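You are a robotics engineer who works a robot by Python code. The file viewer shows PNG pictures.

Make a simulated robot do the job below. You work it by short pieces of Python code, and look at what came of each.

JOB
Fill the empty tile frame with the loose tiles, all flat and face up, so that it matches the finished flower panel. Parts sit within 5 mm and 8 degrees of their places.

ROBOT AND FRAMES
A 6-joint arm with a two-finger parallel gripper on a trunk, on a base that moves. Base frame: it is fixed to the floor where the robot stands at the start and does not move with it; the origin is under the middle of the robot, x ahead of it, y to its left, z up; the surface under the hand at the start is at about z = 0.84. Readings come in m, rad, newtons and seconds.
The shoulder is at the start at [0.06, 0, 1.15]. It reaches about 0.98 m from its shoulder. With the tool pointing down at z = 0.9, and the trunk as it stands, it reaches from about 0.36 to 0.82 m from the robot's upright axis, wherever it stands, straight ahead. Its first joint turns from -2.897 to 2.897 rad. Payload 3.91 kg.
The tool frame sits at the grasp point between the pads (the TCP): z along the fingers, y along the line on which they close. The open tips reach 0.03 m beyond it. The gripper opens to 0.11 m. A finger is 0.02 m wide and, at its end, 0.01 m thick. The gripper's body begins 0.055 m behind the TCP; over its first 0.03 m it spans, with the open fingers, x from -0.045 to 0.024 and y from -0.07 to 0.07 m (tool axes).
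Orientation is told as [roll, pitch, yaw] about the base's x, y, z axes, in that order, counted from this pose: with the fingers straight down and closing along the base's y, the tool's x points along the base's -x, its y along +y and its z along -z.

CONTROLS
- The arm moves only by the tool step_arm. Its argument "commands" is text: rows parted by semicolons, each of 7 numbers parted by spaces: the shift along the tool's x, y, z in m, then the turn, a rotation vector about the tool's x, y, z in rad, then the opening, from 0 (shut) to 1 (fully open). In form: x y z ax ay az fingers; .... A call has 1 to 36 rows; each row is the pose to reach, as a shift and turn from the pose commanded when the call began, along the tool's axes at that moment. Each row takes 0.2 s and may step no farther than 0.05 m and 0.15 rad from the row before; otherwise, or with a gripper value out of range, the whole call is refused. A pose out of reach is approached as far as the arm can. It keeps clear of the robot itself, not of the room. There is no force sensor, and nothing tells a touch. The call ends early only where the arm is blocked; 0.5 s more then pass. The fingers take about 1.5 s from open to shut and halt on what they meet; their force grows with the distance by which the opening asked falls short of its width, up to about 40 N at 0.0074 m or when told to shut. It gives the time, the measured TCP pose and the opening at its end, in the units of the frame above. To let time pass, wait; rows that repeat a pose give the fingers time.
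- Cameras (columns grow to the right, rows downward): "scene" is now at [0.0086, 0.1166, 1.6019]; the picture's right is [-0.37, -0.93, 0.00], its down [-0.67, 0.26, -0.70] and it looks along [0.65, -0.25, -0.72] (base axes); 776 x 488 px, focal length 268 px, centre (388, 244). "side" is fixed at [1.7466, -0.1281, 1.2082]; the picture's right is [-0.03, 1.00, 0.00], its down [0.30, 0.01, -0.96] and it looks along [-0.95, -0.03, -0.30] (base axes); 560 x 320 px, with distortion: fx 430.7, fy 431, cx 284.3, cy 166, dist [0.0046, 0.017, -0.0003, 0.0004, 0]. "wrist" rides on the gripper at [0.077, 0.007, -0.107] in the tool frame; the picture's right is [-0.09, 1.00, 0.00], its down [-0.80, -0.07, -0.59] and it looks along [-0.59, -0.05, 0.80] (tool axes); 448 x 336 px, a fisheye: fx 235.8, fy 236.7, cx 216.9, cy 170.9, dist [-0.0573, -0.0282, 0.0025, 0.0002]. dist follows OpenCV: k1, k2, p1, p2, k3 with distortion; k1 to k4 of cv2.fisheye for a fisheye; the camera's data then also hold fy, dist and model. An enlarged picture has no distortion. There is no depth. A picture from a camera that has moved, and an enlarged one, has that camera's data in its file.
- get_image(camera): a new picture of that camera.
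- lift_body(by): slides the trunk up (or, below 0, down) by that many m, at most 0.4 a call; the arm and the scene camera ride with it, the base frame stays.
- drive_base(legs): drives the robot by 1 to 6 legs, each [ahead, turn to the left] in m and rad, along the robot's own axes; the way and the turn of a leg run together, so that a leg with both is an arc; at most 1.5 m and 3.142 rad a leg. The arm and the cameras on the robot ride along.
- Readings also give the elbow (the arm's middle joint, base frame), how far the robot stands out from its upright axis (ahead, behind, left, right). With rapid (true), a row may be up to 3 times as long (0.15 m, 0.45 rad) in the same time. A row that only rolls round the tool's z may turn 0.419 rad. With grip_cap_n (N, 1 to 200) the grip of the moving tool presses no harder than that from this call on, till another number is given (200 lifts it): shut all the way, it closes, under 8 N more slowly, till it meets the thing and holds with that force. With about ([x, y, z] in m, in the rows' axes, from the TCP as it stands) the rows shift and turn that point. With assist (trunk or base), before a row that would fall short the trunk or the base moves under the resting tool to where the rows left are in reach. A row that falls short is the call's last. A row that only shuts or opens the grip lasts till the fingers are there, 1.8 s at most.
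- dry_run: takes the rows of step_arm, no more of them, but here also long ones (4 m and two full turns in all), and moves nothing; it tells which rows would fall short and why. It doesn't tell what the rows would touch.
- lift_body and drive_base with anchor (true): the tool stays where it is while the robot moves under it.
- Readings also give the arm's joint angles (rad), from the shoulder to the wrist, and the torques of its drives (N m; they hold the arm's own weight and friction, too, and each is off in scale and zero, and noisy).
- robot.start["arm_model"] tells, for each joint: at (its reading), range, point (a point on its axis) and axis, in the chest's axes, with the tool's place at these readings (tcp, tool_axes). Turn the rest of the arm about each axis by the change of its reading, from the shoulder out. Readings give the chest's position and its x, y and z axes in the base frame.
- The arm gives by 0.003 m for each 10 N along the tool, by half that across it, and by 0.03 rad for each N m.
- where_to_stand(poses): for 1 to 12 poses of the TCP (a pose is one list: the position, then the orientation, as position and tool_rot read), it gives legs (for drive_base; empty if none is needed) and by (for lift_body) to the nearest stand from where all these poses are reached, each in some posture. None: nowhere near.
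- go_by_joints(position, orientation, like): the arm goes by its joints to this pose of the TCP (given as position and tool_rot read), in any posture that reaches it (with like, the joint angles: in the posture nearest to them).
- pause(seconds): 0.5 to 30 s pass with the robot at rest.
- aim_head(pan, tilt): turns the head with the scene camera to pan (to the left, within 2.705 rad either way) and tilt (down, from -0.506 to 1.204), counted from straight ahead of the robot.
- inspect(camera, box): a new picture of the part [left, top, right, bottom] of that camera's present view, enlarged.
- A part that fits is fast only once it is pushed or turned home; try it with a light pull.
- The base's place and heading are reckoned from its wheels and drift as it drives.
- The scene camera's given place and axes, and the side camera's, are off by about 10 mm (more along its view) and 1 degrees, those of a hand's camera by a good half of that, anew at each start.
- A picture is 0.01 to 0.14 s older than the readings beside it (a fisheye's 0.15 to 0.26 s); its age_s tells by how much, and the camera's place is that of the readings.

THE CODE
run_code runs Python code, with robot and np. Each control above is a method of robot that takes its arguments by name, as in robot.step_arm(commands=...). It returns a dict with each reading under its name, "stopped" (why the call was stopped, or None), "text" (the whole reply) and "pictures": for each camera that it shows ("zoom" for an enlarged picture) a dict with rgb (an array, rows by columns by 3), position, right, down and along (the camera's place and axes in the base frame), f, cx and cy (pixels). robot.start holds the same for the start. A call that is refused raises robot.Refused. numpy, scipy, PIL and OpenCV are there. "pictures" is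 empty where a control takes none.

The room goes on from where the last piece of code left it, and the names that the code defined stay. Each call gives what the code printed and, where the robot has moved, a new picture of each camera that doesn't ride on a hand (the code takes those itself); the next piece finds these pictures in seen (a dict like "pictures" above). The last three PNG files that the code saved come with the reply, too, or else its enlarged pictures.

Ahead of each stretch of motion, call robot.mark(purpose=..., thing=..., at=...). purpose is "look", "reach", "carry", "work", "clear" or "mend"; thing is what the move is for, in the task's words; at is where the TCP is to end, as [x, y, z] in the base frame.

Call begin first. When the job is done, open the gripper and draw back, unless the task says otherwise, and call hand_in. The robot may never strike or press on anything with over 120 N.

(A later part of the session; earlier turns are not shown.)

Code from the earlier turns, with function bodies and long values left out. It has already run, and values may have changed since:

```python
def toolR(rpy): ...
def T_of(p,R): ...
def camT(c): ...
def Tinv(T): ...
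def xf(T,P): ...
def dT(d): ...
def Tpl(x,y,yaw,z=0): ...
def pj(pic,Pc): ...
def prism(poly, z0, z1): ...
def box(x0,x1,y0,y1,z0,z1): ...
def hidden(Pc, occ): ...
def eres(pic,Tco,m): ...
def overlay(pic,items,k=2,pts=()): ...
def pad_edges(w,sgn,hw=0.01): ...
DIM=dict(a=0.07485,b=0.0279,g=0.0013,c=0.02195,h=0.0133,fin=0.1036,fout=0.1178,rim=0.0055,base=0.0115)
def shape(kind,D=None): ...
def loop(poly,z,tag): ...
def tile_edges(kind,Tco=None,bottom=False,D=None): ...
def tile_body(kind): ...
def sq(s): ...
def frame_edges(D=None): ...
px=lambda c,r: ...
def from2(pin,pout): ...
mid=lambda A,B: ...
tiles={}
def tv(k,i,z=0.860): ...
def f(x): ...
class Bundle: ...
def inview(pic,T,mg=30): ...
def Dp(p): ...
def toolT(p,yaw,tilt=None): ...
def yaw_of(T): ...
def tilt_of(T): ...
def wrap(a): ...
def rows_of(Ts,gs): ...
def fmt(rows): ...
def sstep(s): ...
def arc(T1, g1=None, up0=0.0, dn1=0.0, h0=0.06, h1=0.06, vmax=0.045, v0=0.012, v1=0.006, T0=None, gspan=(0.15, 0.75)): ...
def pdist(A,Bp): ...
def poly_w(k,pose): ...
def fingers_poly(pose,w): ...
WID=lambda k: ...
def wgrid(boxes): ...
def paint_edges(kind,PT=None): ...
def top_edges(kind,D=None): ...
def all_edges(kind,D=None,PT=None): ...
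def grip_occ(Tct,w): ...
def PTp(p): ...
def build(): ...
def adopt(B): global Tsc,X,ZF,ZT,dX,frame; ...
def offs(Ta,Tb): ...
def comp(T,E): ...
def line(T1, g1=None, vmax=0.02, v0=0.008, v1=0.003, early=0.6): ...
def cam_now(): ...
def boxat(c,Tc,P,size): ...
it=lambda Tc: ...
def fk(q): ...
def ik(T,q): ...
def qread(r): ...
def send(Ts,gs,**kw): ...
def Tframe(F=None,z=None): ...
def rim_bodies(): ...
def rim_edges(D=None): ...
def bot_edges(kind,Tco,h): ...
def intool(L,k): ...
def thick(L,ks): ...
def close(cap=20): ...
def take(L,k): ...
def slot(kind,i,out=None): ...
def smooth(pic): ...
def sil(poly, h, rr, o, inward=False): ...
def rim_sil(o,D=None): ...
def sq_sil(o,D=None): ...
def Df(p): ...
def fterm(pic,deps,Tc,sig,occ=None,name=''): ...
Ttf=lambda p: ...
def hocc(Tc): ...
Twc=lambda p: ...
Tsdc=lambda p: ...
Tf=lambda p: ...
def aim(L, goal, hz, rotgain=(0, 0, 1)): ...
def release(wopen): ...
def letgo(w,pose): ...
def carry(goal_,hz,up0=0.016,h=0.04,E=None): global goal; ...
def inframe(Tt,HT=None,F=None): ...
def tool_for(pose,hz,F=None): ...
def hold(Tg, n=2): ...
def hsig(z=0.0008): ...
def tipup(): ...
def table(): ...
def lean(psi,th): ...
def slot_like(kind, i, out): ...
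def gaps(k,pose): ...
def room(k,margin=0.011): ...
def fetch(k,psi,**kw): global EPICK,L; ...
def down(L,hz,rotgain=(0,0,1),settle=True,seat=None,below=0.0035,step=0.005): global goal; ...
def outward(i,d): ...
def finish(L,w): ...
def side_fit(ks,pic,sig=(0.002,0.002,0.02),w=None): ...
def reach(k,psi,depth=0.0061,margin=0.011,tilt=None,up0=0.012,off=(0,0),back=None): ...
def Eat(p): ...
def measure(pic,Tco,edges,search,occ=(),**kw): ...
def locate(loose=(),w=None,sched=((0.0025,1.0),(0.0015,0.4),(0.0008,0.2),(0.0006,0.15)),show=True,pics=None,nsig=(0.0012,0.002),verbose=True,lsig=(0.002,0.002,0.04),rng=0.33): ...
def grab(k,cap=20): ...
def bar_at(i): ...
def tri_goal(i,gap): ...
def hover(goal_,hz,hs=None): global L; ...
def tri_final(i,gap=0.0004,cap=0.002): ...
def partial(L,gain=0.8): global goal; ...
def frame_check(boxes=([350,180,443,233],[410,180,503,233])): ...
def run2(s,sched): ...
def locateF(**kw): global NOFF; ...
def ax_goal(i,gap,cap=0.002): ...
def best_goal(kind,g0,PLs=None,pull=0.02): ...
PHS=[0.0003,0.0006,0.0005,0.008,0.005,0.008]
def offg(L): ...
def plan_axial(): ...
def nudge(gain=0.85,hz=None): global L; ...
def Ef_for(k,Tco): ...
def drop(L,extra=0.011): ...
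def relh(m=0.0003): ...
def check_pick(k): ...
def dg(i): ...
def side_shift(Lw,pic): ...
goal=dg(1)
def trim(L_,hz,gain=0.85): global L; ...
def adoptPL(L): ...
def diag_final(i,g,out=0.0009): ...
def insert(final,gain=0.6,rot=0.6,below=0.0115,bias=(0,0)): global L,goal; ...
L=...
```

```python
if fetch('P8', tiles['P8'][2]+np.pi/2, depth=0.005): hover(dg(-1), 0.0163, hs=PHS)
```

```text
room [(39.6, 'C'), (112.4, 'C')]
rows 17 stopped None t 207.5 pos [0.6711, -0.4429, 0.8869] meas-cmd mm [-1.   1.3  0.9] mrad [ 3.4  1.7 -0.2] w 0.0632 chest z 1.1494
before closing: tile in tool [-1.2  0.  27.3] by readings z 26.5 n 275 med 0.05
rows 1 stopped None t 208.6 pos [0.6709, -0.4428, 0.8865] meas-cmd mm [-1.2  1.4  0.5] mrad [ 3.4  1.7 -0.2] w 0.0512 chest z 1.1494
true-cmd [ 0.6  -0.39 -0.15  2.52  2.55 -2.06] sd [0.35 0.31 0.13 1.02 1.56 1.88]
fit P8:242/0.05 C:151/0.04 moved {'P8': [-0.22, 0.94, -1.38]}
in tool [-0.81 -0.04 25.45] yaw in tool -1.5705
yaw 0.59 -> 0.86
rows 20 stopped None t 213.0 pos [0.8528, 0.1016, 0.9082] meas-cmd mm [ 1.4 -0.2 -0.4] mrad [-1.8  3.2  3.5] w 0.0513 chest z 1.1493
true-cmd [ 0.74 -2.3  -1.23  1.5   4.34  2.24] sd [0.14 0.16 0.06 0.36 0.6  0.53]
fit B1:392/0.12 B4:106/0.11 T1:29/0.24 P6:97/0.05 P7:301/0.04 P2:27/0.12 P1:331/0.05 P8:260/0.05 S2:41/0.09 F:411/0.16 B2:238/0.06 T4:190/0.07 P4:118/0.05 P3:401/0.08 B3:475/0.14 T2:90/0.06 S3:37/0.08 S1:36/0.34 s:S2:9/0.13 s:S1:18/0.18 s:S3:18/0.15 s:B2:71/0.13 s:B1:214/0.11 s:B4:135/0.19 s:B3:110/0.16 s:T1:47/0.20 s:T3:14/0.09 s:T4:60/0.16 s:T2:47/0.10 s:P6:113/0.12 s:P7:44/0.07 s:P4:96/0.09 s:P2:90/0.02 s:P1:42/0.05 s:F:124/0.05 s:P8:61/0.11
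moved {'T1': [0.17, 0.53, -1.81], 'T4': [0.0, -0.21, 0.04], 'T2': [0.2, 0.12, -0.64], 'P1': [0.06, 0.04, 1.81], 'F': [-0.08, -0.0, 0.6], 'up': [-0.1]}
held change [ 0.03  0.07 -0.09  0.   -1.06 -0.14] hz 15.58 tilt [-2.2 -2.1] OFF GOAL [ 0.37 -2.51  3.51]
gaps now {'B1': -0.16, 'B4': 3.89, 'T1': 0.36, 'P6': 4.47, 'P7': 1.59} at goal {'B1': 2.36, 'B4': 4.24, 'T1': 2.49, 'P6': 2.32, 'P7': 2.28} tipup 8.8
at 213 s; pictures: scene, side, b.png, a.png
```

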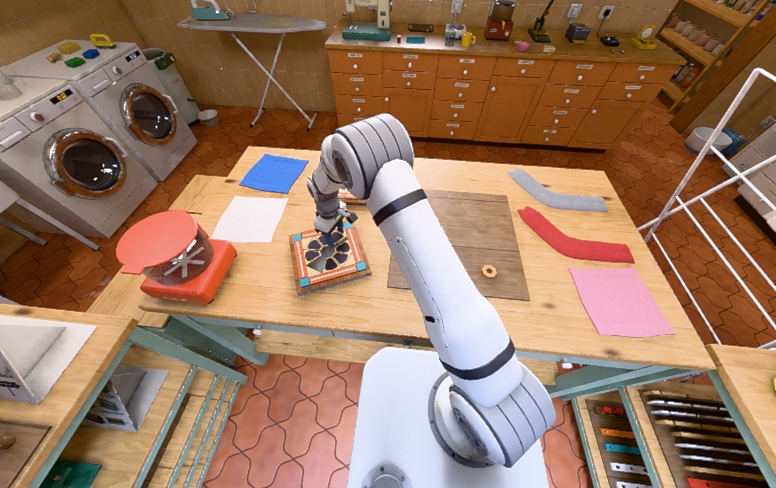

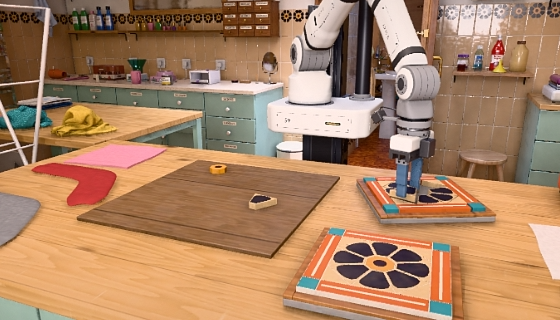

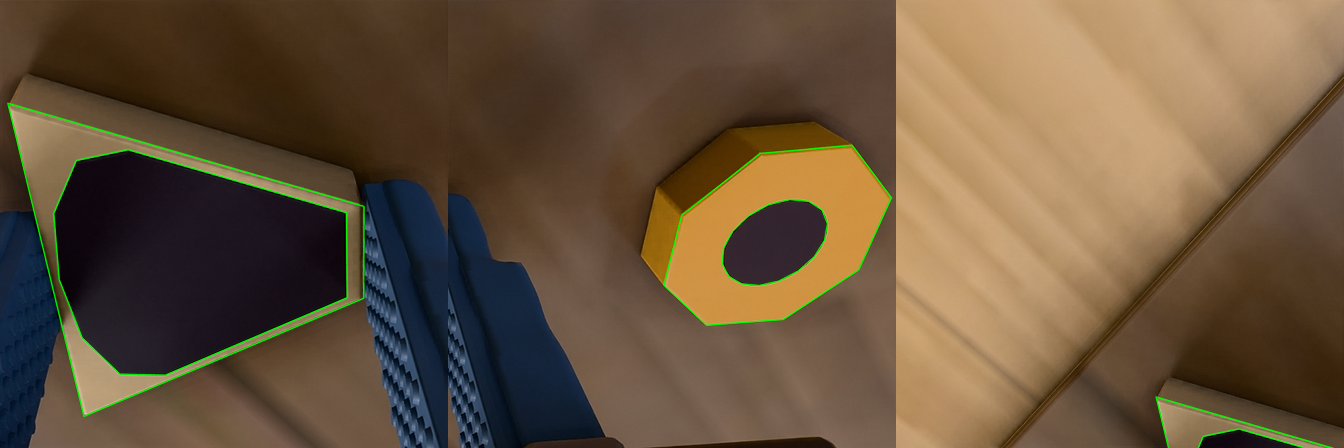

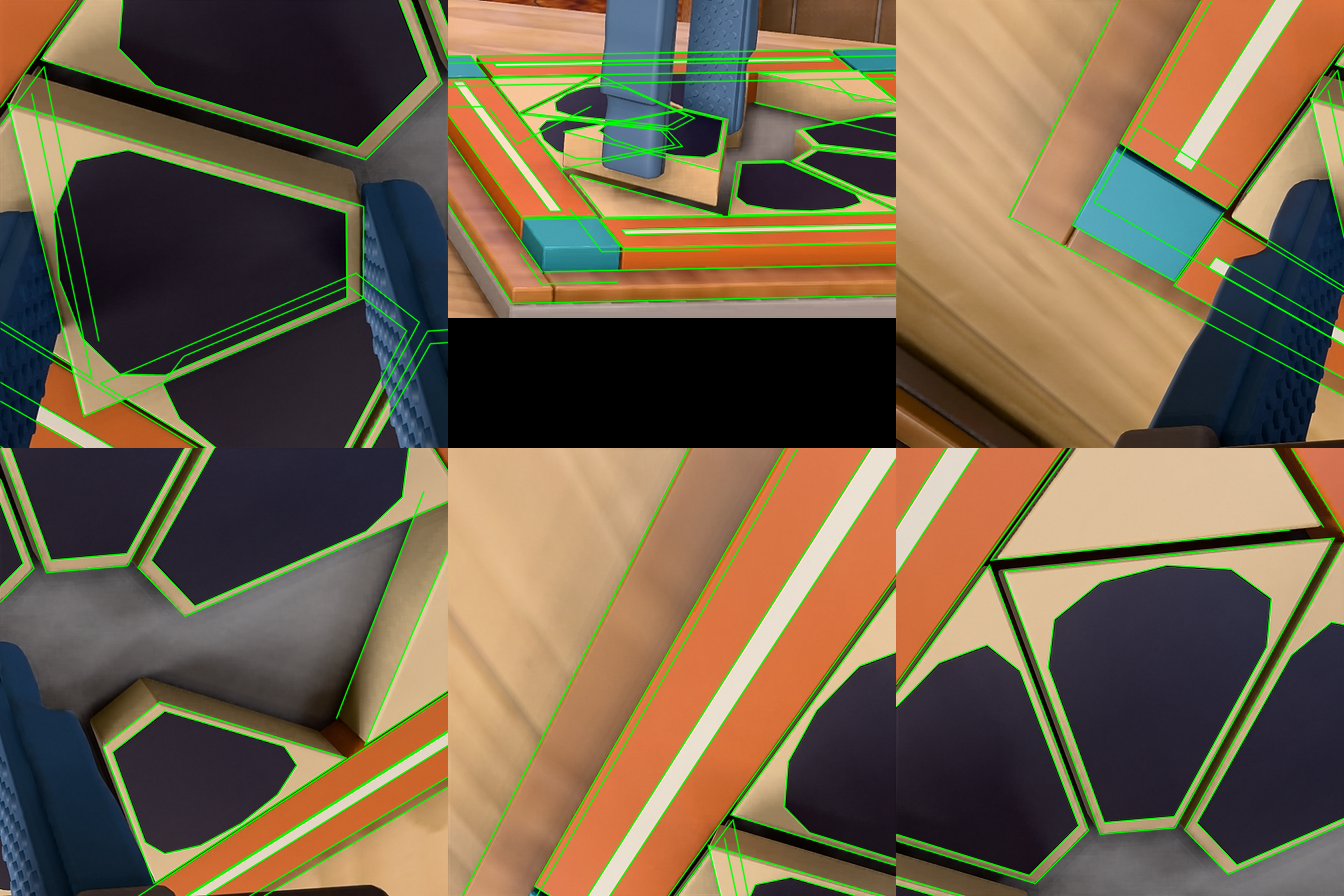

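```python
print(DIM['h']); trim(L,0.0152,gain=0.7)
```

```text
0.0133
rows 3 stopped None t 213.7 pos [0.8511, 0.1037, 0.9088] meas-cmd mm [0.1 0.1 0.6] mrad [-1.7  3.2  5.4] w 0.0513 chest z 1.1493
true-cmd [ 1.31 -2.41 -1.42  1.04  4.09  4.06] sd [0.14 0.16 0.06 0.34 0.59 0.52]
fit B4:107/0.07 T1:32/0.36 P6:100/0.05 P7:299/0.04 P2:30/0.10 P1:328/0.05 P8:261/0.05 S2:45/0.08 B1:396/0.12 F:414/0.12 B2:241/0.06 T4:192/0.07 P4:118/0.05 P3:401/0.08 B3:471/0.15 T2:88/0.09 S3:37/0.09 S1:36/0.28 s:S2:13/0.17 s:S1:17/0.16 s:S3:18/0.15 s:B2:86/0.11 s:B1:214/0.12 s:B4:139/0.19 s:B3:112/0.16 s:T1:47/0.21 s:T3:20/0.09 s:T4:60/0.17 s:T2:48/0.07 s:P6:112/0.13 s:P7:45/0.06 s:P4:103/0.10 s:P2:95/0.03 s:P1:46/0.06 s:F:122/0.06 s:P8:61/0.18
moved {'T1': [0.18, 0.35, 0.55], 'F': [-0.09, -0.03, 0.67], 'up': [-0.08]}
held change [-0.02 -0.04  0.09 -0.38 -0.07  0.04] hz 15.08 tilt [-1.6 -2.7] OFF GOAL [ 0.64 -0.91  3.33]
gaps now {'B1': 1.45, 'B4': 3.61, 'T1': 1.3, 'P6': 2.89, 'P7': 2.45}
at 214 s; pictures: scene, side, a.png
```

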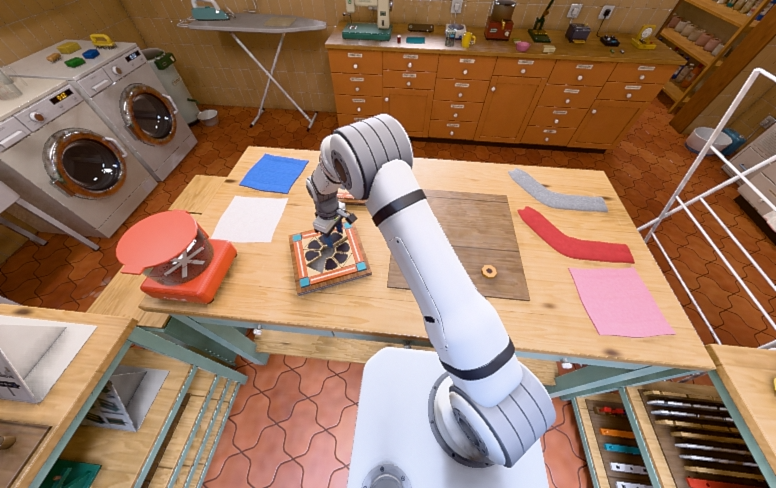

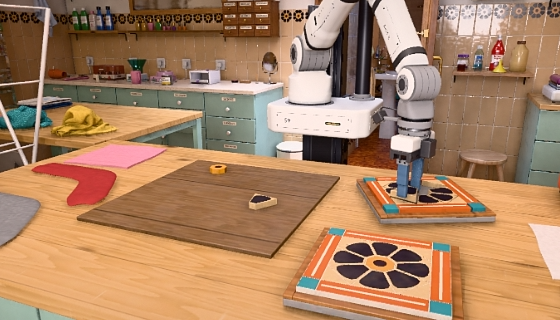

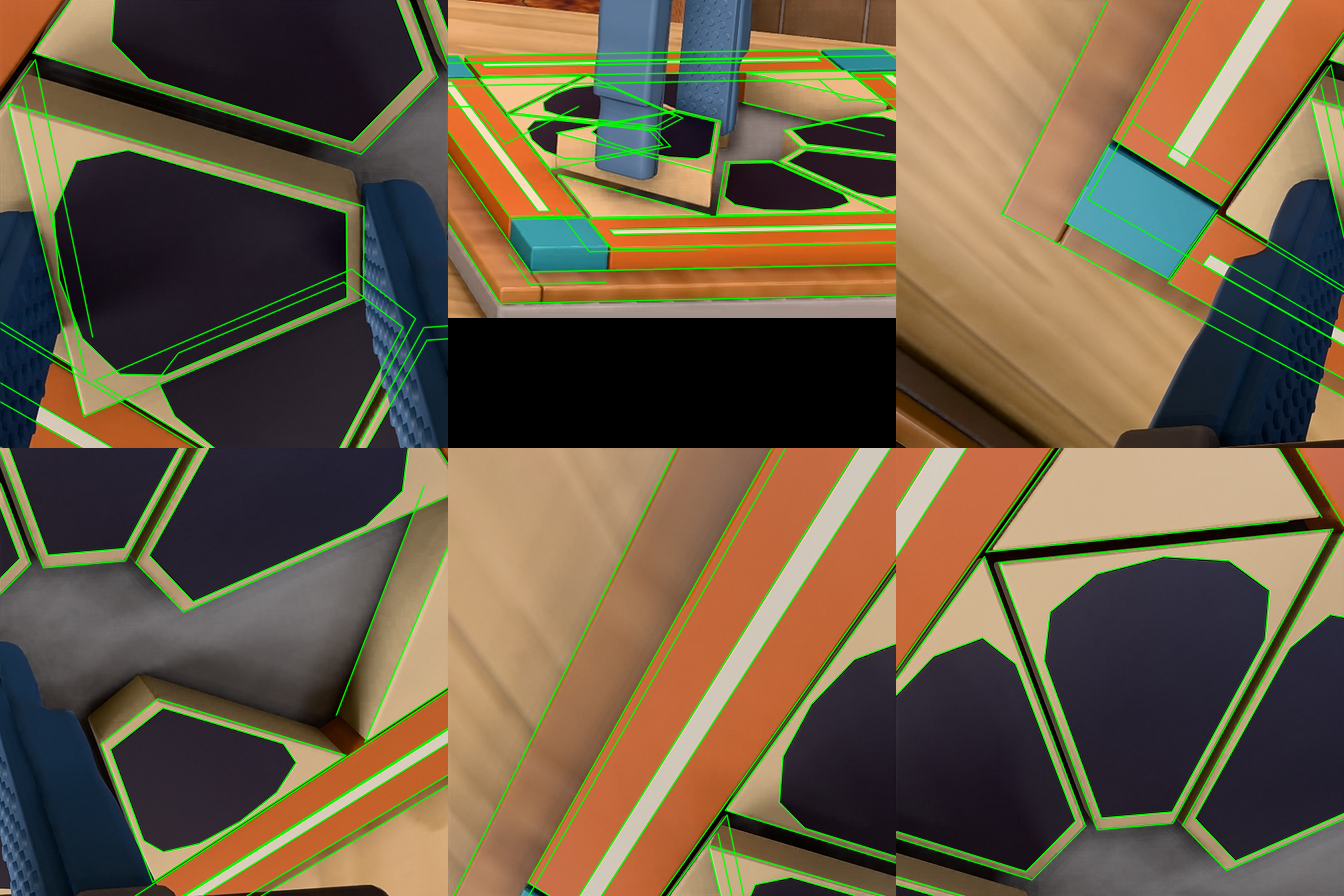

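```python
if insert(diag_final(-1,goal,0.0007), gain=0.6) and np.abs(offg(L))[:2].max()<0.0018: L=drop(L)
```

```text
rows 6 stopped None t 215.3 pos [0.85, 0.1041, 0.9] meas-cmd mm [-1.1  0.5 -0.7] mrad [ 2.4  4.9 -2.6] w 0.0513 chest z 1.1493
true-cmd [ 0.32 -1.1  -1.39  1.41  4.69 -2.9 ] sd [0.14 0.16 0.06 0.34 0.59 0.52]
fit B1:401/0.11 B4:81/0.13 P6:91/0.04 P7:303/0.04 P2:20/0.12 P1:324/0.05 P8:261/0.04 S2:51/0.05 T1:28/0.15 F:396/0.12 B2:214/0.05 T4:179/0.06 P4:118/0.07 P3:390/0.08 T2:85/0.11 S3:37/0.08 B3:460/0.16 S1:33/0.27 s:S2:11/0.17 s:S1:18/0.15 s:S3:18/0.16 s:B2:77/0.11 s:B1:214/0.11 s:B4:136/0.18 s:B3:110/0.14 s:T1:40/0.23 s:T3:17/0.11 s:T4:58/0.15 s:T2:48/0.05 s:P6:112/0.12 s:P7:44/0.09 s:P4:98/0.08 s:P2:93/0.03 s:P1:50/0.06 s:F:123/0.07 s:P8:61/0.07
moved {'T1': [0.14, 0.35, -1.58], 'F': [-0.07, -0.06, 0.28], 'up': [-0.09]}
held change [-0.03 -0.09  0.16 -1.48 -0.46  0.09] hz 7.67 tilt [-1.9 -3.9] OFF GOAL [-0.68  1.05 -5.19]
gaps {'B1': 2.93, 'B4': 4.41, 'T1': 3.16, 'P6': 1.79, 'P7': 2.35}
rows 1 stopped None t 216.1 pos [0.8503, 0.1041, 0.8998] meas-cmd mm [-0.8  0.5 -0.9] mrad [ 2.4  4.9 -2.6] w 0.0628 chest z 1.1494
true-cmd [ 0.61 -1.12 -1.09  1.69  4.3  -2.88] sd [0.14 0.16 0.05 0.32 0.56 0.51]
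fit B1:399/0.11 B4:109/0.17 T1:165/0.05 P6:240/0.05 P7:303/0.04 P2:53/0.12 P1:326/0.05 P8:307/0.04 S2:50/0.07 F:399/0.09 B2:217/0.05 T4:180/0.06 P4:108/0.06 P3:390/0.07 T2:85/0.11 S3:37/0.08 B3:459/0.16 S1:33/0.23 s:S2:13/0.16 s:S1:18/0.15 s:S3:18/0.16 s:B2:77/0.12 s:B1:214/0.11 s:B4:135/0.18 s:B3:108/0.15 s:T1:39/0.11 s:T3:17/0.12 s:T4:55/0.16 s:T2:46/0.04 s:P6:112/0.09 s:P7:61/0.07 s:P4:98/0.08 s:P3:11/0.05 s:P2:93/0.03 s:P1:55/0.06 s:P8:72/0.11 s:F:123/0.08
moved {'P8': [0.27, 0.01, 0.31], 'F': [-0.13, -0.05, 0.28], 'up': [-0.08]}
P8 lies at [  33.71  -34.75 -789.6 ] off goal [-0.41  1.06 -4.88] {'B1': 2.94, 'B4': 4.14, 'T1': 2.96, 'P6': 1.68, 'P7': 2.62}
at 216 s; pictures: scene, side, a.png
```

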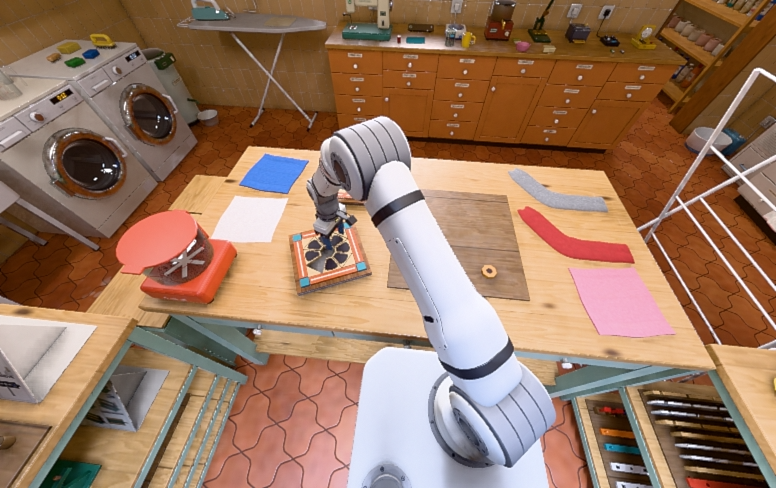

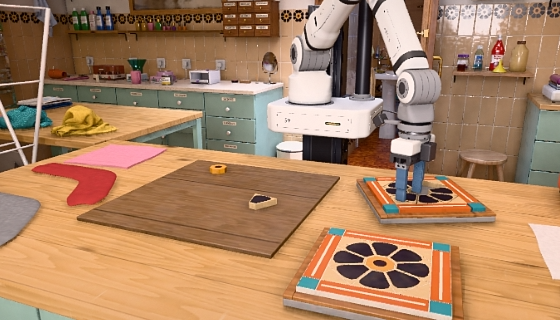

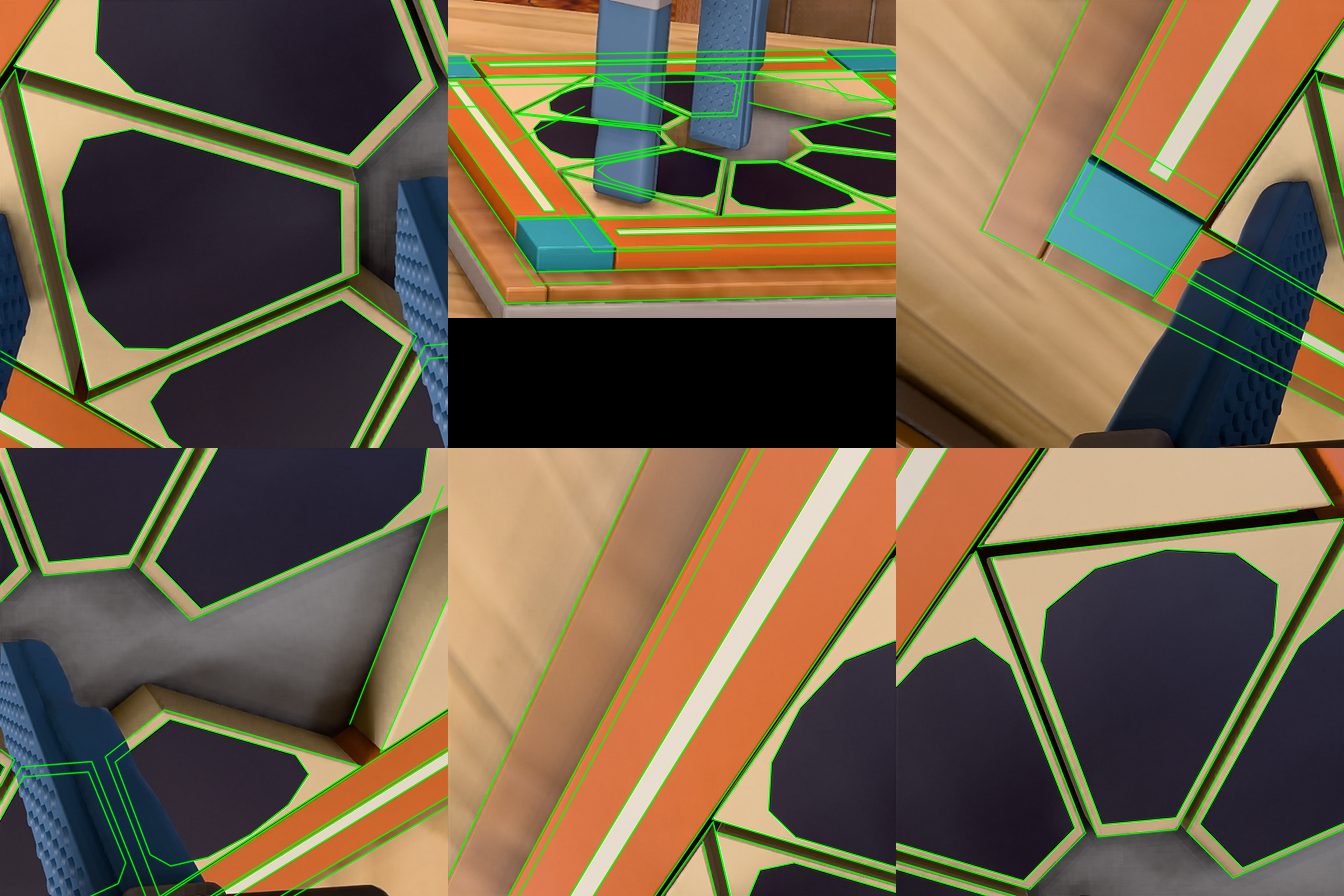

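```python
if fetch('P5', tiles['P5'][2]-np.pi/2, depth=0.005): hover(dg(3), 0.0163, hs=PHS)
```

```text
room [(228.2, 'C'), (258.9, 'C')]
rows 12 stopped None t 219.0 pos [0.8611, -0.2208, 0.8867] meas-cmd mm [-1.9  1.8  0.4] mrad [ 0.5 -0.6 -7.7] w 0.0628 chest z 1.1494
before closing: tile in tool [ 0.2 -0.6 26.3] by readings z 26.0 n 275 med 0.06
rows 1 stopped None t 220.4 pos [0.8616, -0.2208, 0.885] meas-cmd mm [-1.4  1.8 -1.3] mrad [ 2.9 -4.3  3.2] w 0.0507 chest z 1.1493
true-cmd [ 0.77  0.31 -1.2   1.37 -0.58  4.41] sd [1.11 1.11 0.14 1.82 1.79 2.  ]
fit P5:242/0.05 moved {'P5': [-0.85, 0.61, 0.02]}
in tool [ 0.59 -0.13 24.7 ] yaw in tool 1.5762
yaw 1.03 -> 0.87
rows 16 stopped None t 223.7 pos [0.7791, 0.1682, 0.9077] meas-cmd mm [-0.1  0.1 -0.1] mrad [0.9 0.  3.5] w 0.0507 chest z 1.1494
true-cmd [-0.1  -1.1  -0.37  0.25  0.21  0.64] sd [0.14 0.17 0.06 0.36 0.56 0.54]
fit B2:113/0.09 B3:455/0.10 P4:115/0.07 P3:294/0.05 P2:45/0.02 P5:259/0.05 B4:259/0.10 T1:136/0.05 P6:119/0.05 P7:401/0.05 P1:296/0.04 P8:356/0.03 F:314/0.19 S3:57/0.12 T4:5/0.01 T2:85/0.04 S2:36/0.05 B1:457/0.21 S1:7/0.48 s:S2:18/0.13 s:S4:5/0.05 s:S3:13/0.20 s:B2:176/0.04 s:B1:71/0.07 s:B4:197/0.19 s:B3:105/0.17 s:T1:48/0.08 s:T3:48/0.08 s:T4:5/0.26 s:T2:28/0.07 s:P6:113/0.08 s:P7:96/0.07 s:P4:106/0.09 s:P3:86/0.06 s:P2:101/0.03 s:P1:106/0.07 s:P8:113/0.08 s:F:120/0.18 s:P5:47/0.16
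moved {'S1': [0.23, -0.0, -0.57], 'T2': [-0.46, 0.0, 0.92], 'P8': [0.02, -0.06, -0.19], 'F': [-0.12, -0.03, 0.32], 'up': [-0.11]}
held change [-0.03 -0.05 -0.01 -0.95 -2.64  3.06] hz 16.53 tilt [ 1.9 -0.6] OFF GOAL [-0.2  -1.24  5.37]
gaps now {'B2': 3.24, 'B3': 3.11, 'T4': 3.36, 'P4': 2.73, 'P3': 0.59} at goal {'B2': 2.01, 'B3': 3.29, 'T4': 2.79, 'P4': 2.17, 'P3': 2.01} tipup 8.0
at 224 s; pictures: scene, side, b.png, a.png
```

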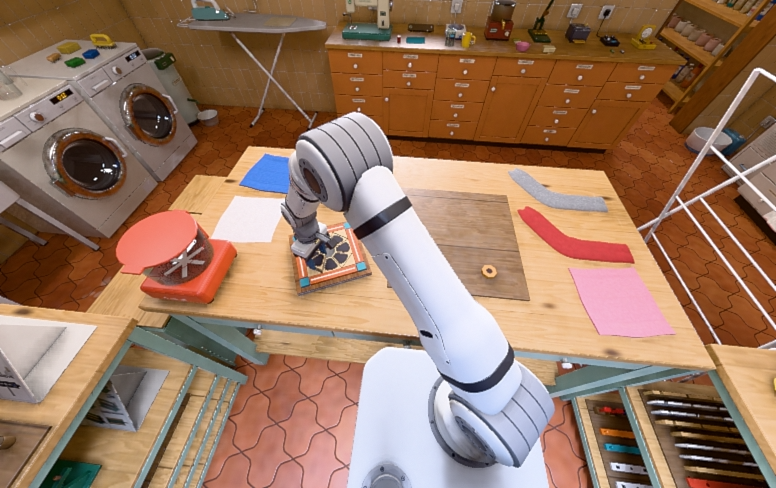

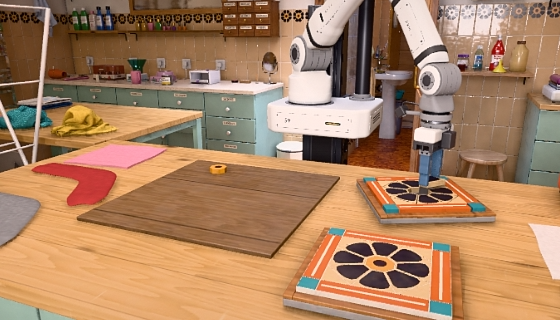

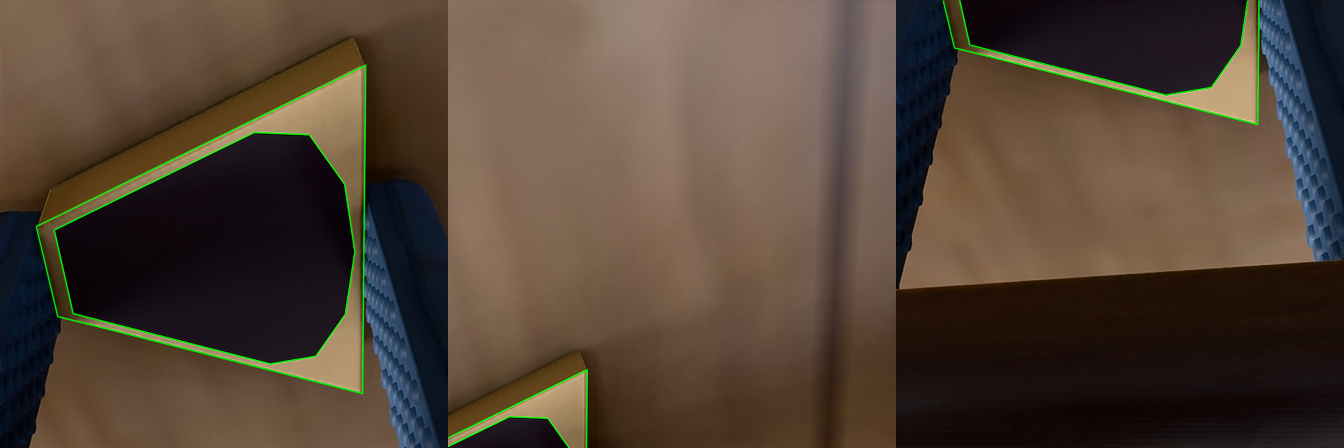

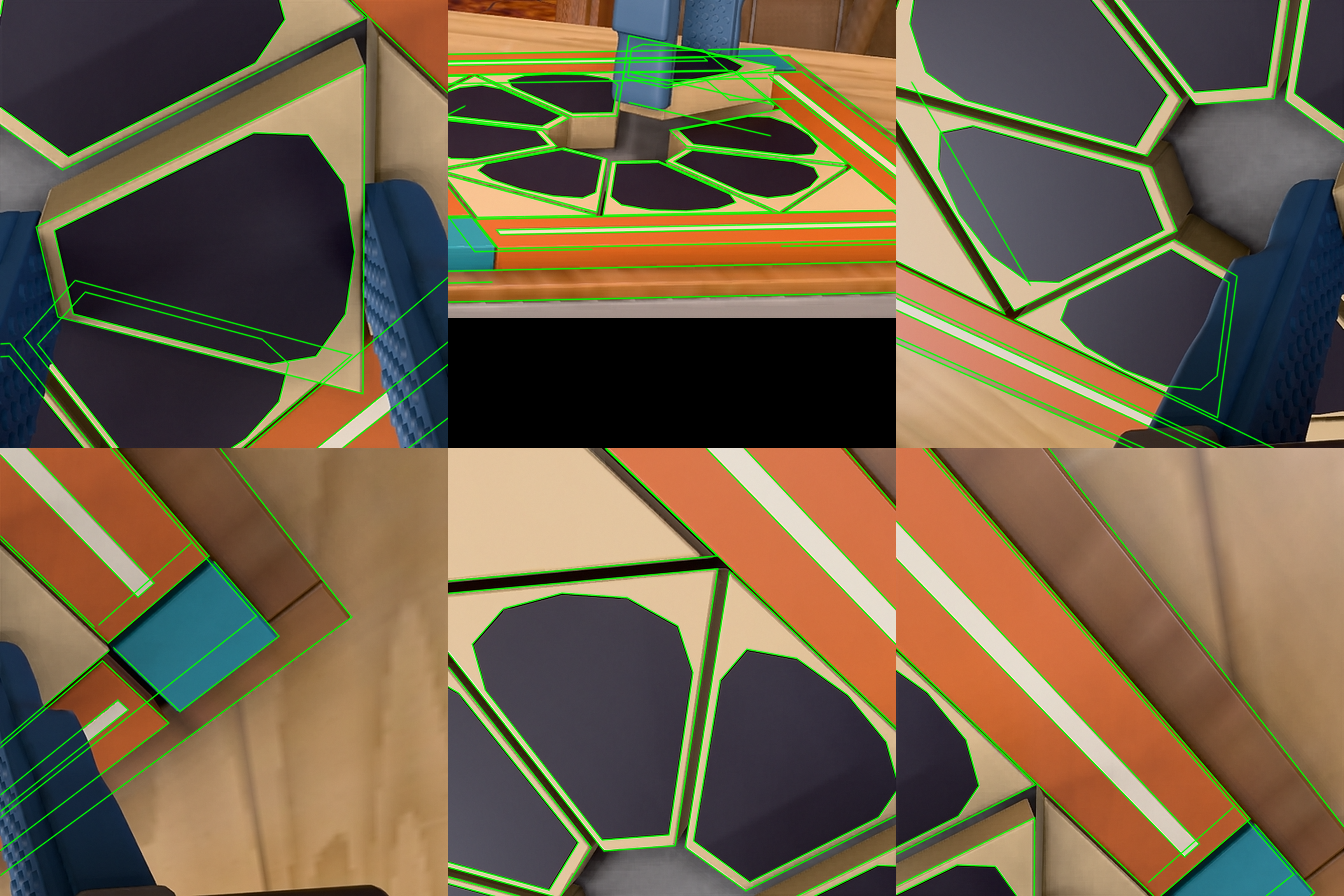

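```python
if insert(diag_final(3,goal,0.0008), gain=0.75) and np.abs(offg(L))[:2].max()<0.0018: L=drop(L)
```

```text
rows 6 stopped None t 225.0 pos [0.7787, 0.1704, 0.9007] meas-cmd mm [0.  0.9 1. ] mrad [0.9 0.  6.8] w 0.0507 chest z 1.1493
true-cmd [-0.26 -1.25 -0.6  -0.51  1.12  3.92] sd [0.14 0.17 0.07 0.34 0.57 0.55]
fit B2:83/0.11 B3:447/0.11 P4:96/0.07 P3:288/0.05 P5:259/0.04 B4:223/0.13 T1:122/0.03 P6:136/0.06 P7:381/0.04 P1:303/0.04 P8:344/0.03 S3:53/0.09 T4:4/0.01 F:304/0.15 T2:85/0.08 P2:21/0.02 S2:33/0.07 B1:448/0.22 S1:5/0.42 s:S2:17/0.13 s:S4:6/0.07 s:S3:13/0.19 s:B2:189/0.05 s:B1:62/0.09 s:B4:193/0.18 s:B3:98/0.16 s:T1:47/0.11 s:T3:48/0.07 s:T2:26/0.08 s:P6:113/0.08 s:P7:93/0.05 s:P4:95/0.06 s:P3:76/0.04 s:P2:101/0.03 s:P1:108/0.07 s:P8:113/0.08 s:F:122/0.21 s:P5:47/0.16
moved {'F': [-0.11, -0.04, 0.08], 'up': [-0.17]}
held change [ 0.01 -0.03 -0.05  0.   -1.94  0.34] hz 8.17 tilt [4.1 0.6] OFF GOAL [-0.25 -0.42  6.01]
gaps {'B2': 1.85, 'B3': 2.49, 'T4': 1.92, 'P4': 2.74, 'P3': 1.62}
rows 1 stopped None t 225.8 pos [0.7789, 0.1705, 0.9003] meas-cmd mm [0.2 1.  0.6] mrad [-0.   2.1 -2.2] w 0.0629 chest z 1.1494
true-cmd [ 0.33 -0.14 -0.86  0.06  0.62 -0.72] sd [0.14 0.17 0.07 0.33 0.54 0.54]
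fit B2:122/0.08 B3:445/0.12 T4:82/0.08 P4:245/0.06 P3:290/0.05 P2:54/0.03 P5:299/0.04 B4:218/0.13 T1:122/0.03 P6:121/0.07 P7:375/0.04 P1:303/0.03 P8:344/0.04 S3:55/0.08 F:296/0.13 T2:85/0.19 S2:33/0.07 B1:448/0.23 S1:4/0.46 s:S2:17/0.14 s:S4:6/0.07 s:S3:12/0.20 s:B2:195/0.05 s:B1:62/0.07 s:B4:196/0.18 s:B3:96/0.15 s:T1:48/0.12 s:T3:48/0.08 s:T4:23/0.11 s:T2:26/0.13 s:P6:112/0.08 s:P7:93/0.06 s:P4:92/0.05 s:P3:74/0.06 s:P2:101/0.03 s:P1:106/0.07 s:P8:113/0.08 s:P5:46/0.04 s:F:122/0.22
moved {'B1': [0.1, 0.2, -0.05], 'T4': [0.56, -0.15, 3.84], 'P5': [0.65, 0.86, -4.43], 'F': [-0.15, -0.06, 0.27], 'up': [-0.19]}
P5 lies at [ -34.19   36.22 2362.34] off goal [0.39 0.44 1.59] {'B2': 1.0, 'B3': 3.12, 'T4': 1.91, 'P4': 1.91, 'P3': 2.81}
at 226 s; pictures: scene, side, a.png
```

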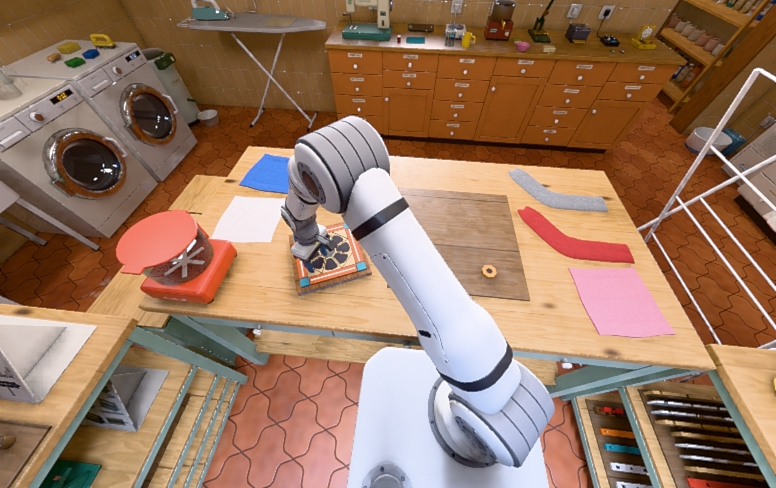

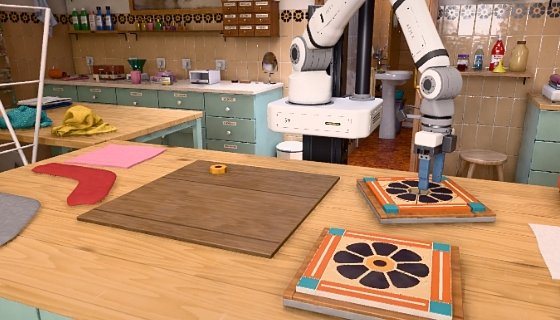

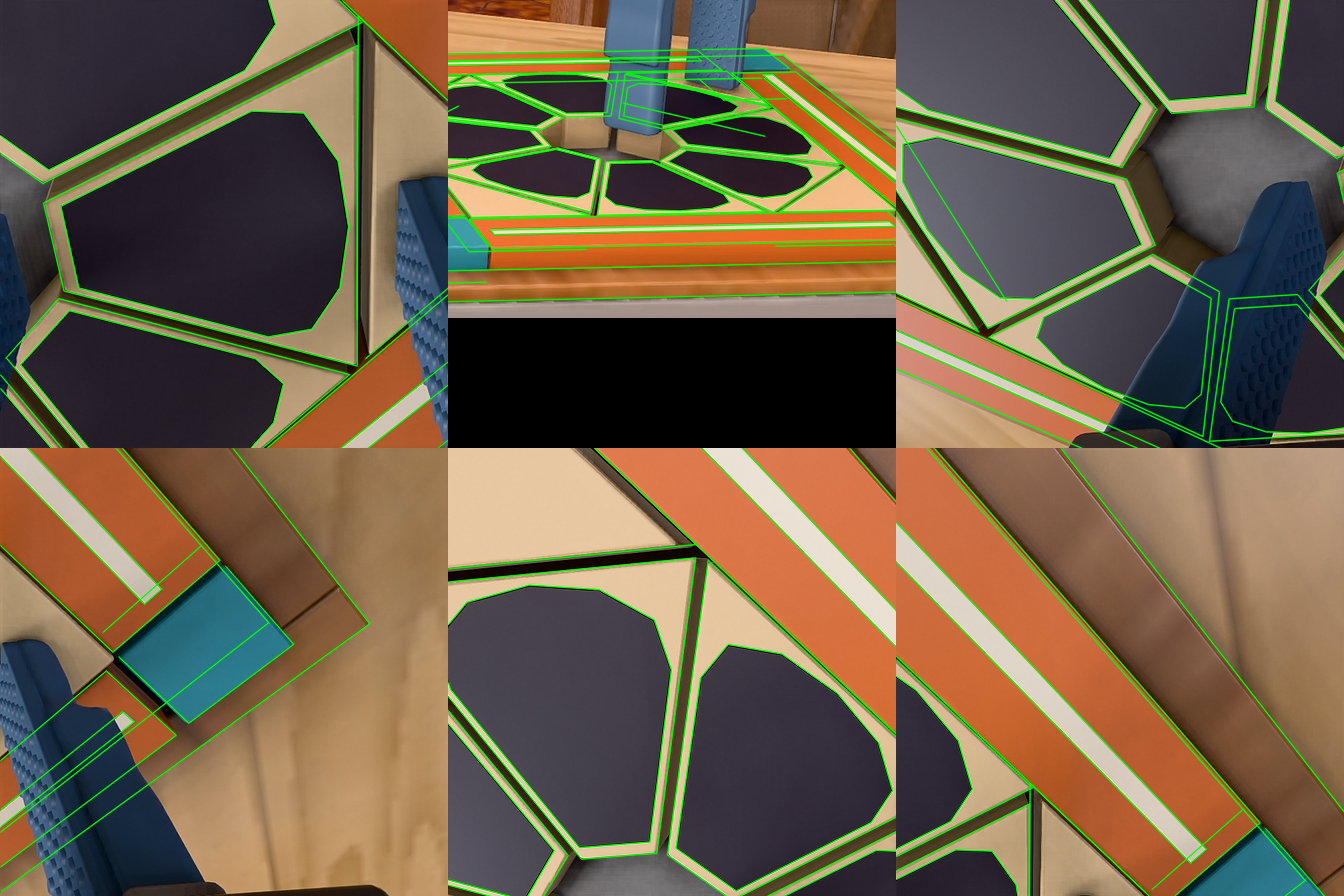

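```python
print(DIM, WID('C'))
print(tiles['C'])
g=best_goal('C',slot('C',0,0)); print(g*1000, gaps('C',g))
print(poly_w('C',np.zeros(3))*1000)
```

```text
{'a': np.float64(0.07494384250416987), 'b': np.float64(0.02778259756740837), 'g': np.float64(0.0012441796738712054), 'c': np.float64(0.021899079430068493), 'h': 0.0133, 'fin': np.float64(0.10361856272013427), 'fout': np.float64(0.1181641933371349), 'rim': np.float64(0.005856308026492854), 'base': 0.0115, 'rr': np.float64(0.0013723700538306276), 'up': 0.00795} 0.042553979186265786
[ 0.6215 -0.3569  0.5947]
[-0.2021  0.6582 -3.8717] {'P6': 3.31, 'P7': 3.84, 'P4': 2.31, 'P3': 3.12, 'P2': 3.5, 'P1': 2.31, 'P8': 1.9, 'P5': 1.92}
[[ 21.277    8.8132]
 [  8.8132  21.277 ]
 [ -8.8132  21.277 ]
 [-21.277    8.8132]
 [-21.277   -8.8132]
 [ -8.8132 -21.277 ]
 [  8.8132 -21.277 ]
 [ 21.277   -8.8132]]
at 226 s; pictures: none, as the robot has not moved
```

```python
tiles['C'][2]-=np.pi/2
if fetch('C', tiles['C'][2]+np.pi/2, depth=0.0052):
    g=best_goal('C',slot_like('C',0,0)); g[2]=wrap(g[2]); print('goal',g*1000)
    hover(g, 0.0163, hs=PHS)
```

```text
room []
rows 17 stopped None t 229.8 pos [0.6197, -0.3544, 0.8855] meas-cmd mm [-0.3  1.6 -0. ] mrad [-0.5  0.3  4.3] w 0.0534 chest z 1.1493
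before closing: tile in tool [-0.1 -1.3 24. ] by readings z 24.8 n 141 med 0.03
rows 1 stopped None t 231.3 pos [0.6198, -0.3545, 0.8852] meas-cmd mm [-0.2  1.5 -0.3] mrad [-0.5  0.3  4.3] w 0.0421 chest z 1.1493
true-cmd [ 2.31  0.45 -1.6  -0.91  0.55  2.87] sd [1.11 1.11 0.19 1.87 1.92 2.  ]
fit C:113/0.04 moved {'C': [0.48, 0.92, 8.32]}
in tool [ 0.51 -0.09 23.5 ] yaw in tool -1.5752
goal [  -0.2021    0.6582 -789.2698]
yaw 0.60 -> 0.86
rows 19 stopped None t 235.3 pos [0.8166, 0.137, 0.9058] meas-cmd mm [ 1.   0.8 -0.8] mrad [-1.6  3.   1.8] w 0.0421 chest z 1.1493
true-cmd [ 1.08 -0.82 -0.07 -0.59  5.24 -6.34] sd [0.14 0.16 0.05 0.4  0.69 0.5 ]
fit P6:64/0.03 P7:321/0.04 P4:79/0.03 P3:326/0.05 P2:118/0.03 P1:237/0.03 P8:203/0.03 P5:244/0.07 C:134/0.04 S2:45/0.08 B1:613/0.15 B4:162/0.08 T1:140/0.05 F:344/0.18 S3:58/0.09 B2:177/0.09 B3:518/0.15 T4:135/0.07 T2:51/0.07 s:S2:9/0.16 s:S1:9/0.38 s:S3:18/0.18 s:B2:151/0.06 s:B1:169/0.11 s:B4:175/0.18 s:B3:123/0.14 s:T1:48/0.11 s:T3:44/0.09 s:T4:30/0.10 s:T2:48/0.03 s:P6:113/0.07 s:P7:99/0.08 s:P4:87/0.08 s:P3:41/0.05 s:P2:100/0.04 s:P1:95/0.07 s:P8:113/0.09 s:P5:43/0.03 s:F:116/0.19 s:C:30/0.11
moved {'B1': [0.25, 0.15, -0.4], 'T2': [0.24, -0.06, -3.41], 'P5': [0.07, 0.0, 0.54], 'F': [-0.14, -0.04, 0.7], 'up': [-0.15]}
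held change [ 0.02  0.26 -0.41  4.55 -4.3  -1.41] hz 16.47 tilt [1.8 0.3] OFF GOAL [ 1.02 -0.92 -6.45]
gaps now {'P6': 2.25, 'P7': 2.89, 'P4': 3.18, 'P3': 4.13, 'P2': 3.37, 'P1': 2.38, 'P8': 0.46, 'P5': 3.19} at goal {'P6': 3.33, 'P7': 3.85, 'P4': 2.32, 'P3': 3.15, 'P2': 3.5, 'P1': 2.34, 'P8': 1.88, 'P5': 1.87} tipup 7.2
at 235 s; pictures: scene, side, b.png, a.png
```

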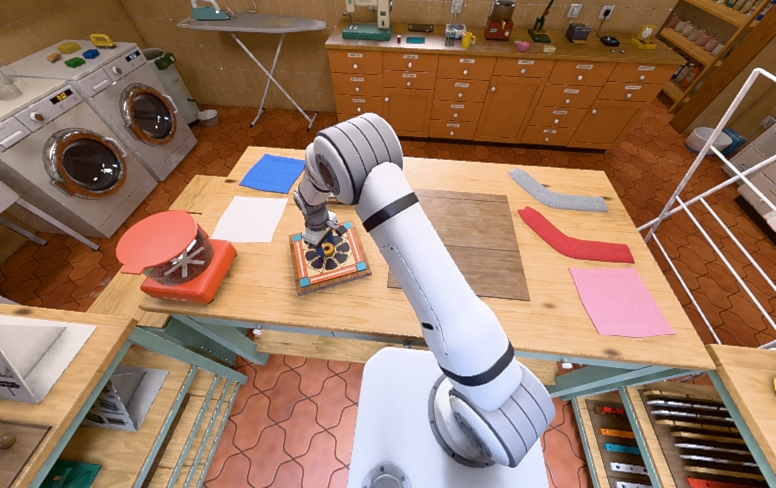

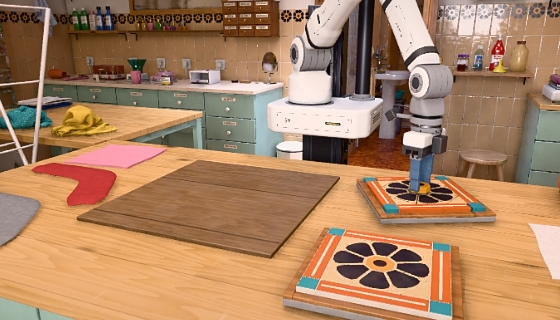

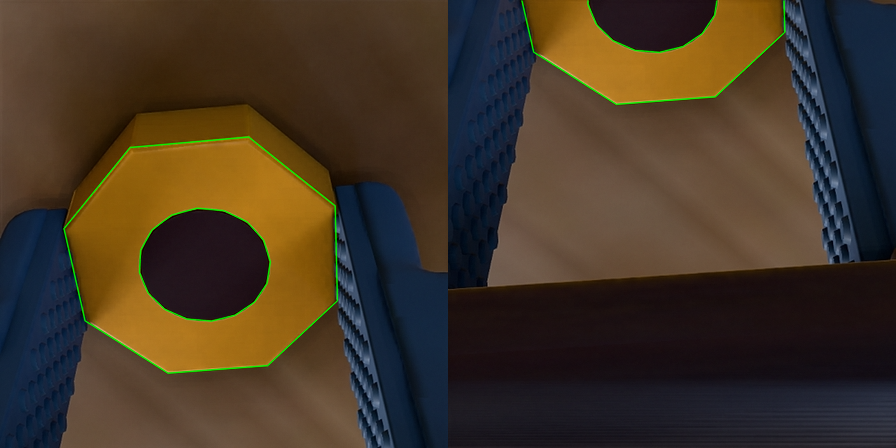

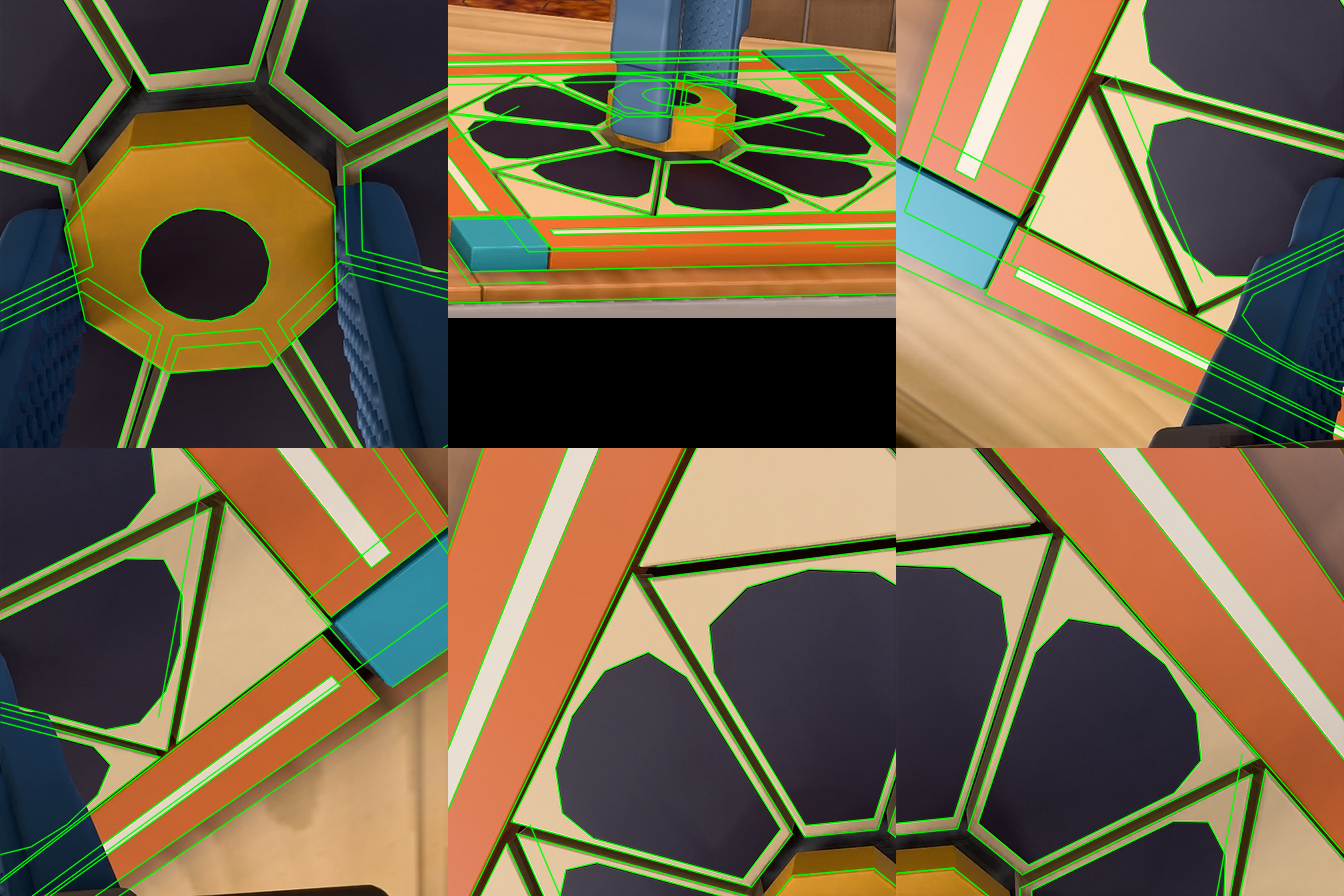

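```python
if insert(goal.copy(), gain=0.8) and np.abs(offg(L))[:2].max()<0.0018: L=drop(L)
```

```text
rows 6 stopped None t 236.7 pos [0.8145, 0.1363, 0.899] meas-cmd mm [-0.2 -0.5 -0.4] mrad [-1.6  3.  -1.1] w 0.0421 chest z 1.1493
true-cmd [ 0.57 -0.78 -0.1  -0.96  5.45 -2.05] sd [0.14 0.16 0.05 0.38 0.69 0.5 ]
fit P6:67/0.03 P7:331/0.05 P4:79/0.02 P3:337/0.05 P2:106/0.04 P1:244/0.03 P8:186/0.03 P5:209/0.07 C:123/0.04 S2:39/0.05 B1:590/0.15 B4:174/0.08 T1:139/0.04 F:336/0.17 S3:52/0.10 B2:172/0.09 B3:518/0.15 T4:128/0.08 T2:51/0.03 s:S2:10/0.17 s:S1:9/0.34 s:S3:18/0.17 s:B2:151/0.07 s:B1:169/0.10 s:B4:174/0.18 s:B3:124/0.15 s:T1:48/0.11 s:T3:44/0.10 s:T4:30/0.14 s:T2:48/0.05 s:P6:113/0.07 s:P7:95/0.07 s:P4:86/0.07 s:P3:41/0.03 s:P2:100/0.03 s:P1:95/0.07 s:P8:100/0.08 s:P5:42/0.04 s:F:116/0.19 s:C:30/0.14
moved {'F': [-0.13, -0.04, 0.03], 'up': [-0.14]}
held change [-0.01  0.08 -0.1   2.22 -0.41  0.75] hz 9.05 tilt [2.2 2.1] OFF GOAL [-0.26 -0.04  3.13]
gaps {'P6': 3.61, 'P7': 3.8, 'P4': 2.36, 'P3': 2.91, 'P2': 3.7, 'P1': 2.15, 'P8': 2.01, 'P5': 1.73}
rows 1 stopped None t 237.5 pos [0.8147, 0.1363, 0.8988] meas-cmd mm [-0.  -0.5 -0.6] mrad [-1.6  3.  -1.1] w 0.0539 chest z 1.1493
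true-cmd [ 0.91 -0.68 -0.83 -0.77  5.37 -1.89] sd [0.13 0.16 0.05 0.37 0.67 0.49]
fit P6:105/0.05 P7:330/0.05 P4:111/0.04 P3:337/0.06 P2:147/0.06 P1:241/0.03 P8:200/0.04 P5:220/0.07 C:156/0.04 S2:39/0.05 B1:585/0.15 B4:158/0.09 T1:138/0.04 F:330/0.18 S3:52/0.10 B2:156/0.08 B3:517/0.15 T4:130/0.08 T2:50/0.03 s:S2:10/0.17 s:S1:9/0.36 s:S3:18/0.18 s:B2:151/0.07 s:B1:169/0.10 s:B4:172/0.17 s:B3:119/0.14 s:T1:48/0.11 s:T3:44/0.10 s:T4:29/0.12 s:T2:48/0.05 s:P6:113/0.09 s:P7:89/0.08 s:P4:93/0.07 s:P3:56/0.06 s:P2:100/0.03 s:P1:91/0.07 s:P8:92/0.08 s:P5:62/0.07 s:C:41/0.08 s:F:116/0.19
moved {'T4': [-0.21, 0.14, -2.31], 'P6': [0.29, -0.12, 2.7], 'C': [0.19, -0.09, -4.42], 'F': [-0.17, -0.05, 0.18], 'up': [-0.15]}
C lies at [  -0.28    0.53 -790.56] off goal [-0.08 -0.13 -1.29] {'P6': 3.39, 'P7': 3.71, 'P4': 2.44, 'P3': 3.06, 'P2': 3.64, 'P1': 2.18, 'P8': 1.84, 'P5': 1.9}
at 238 s; pictures: scene, side, a.png
```

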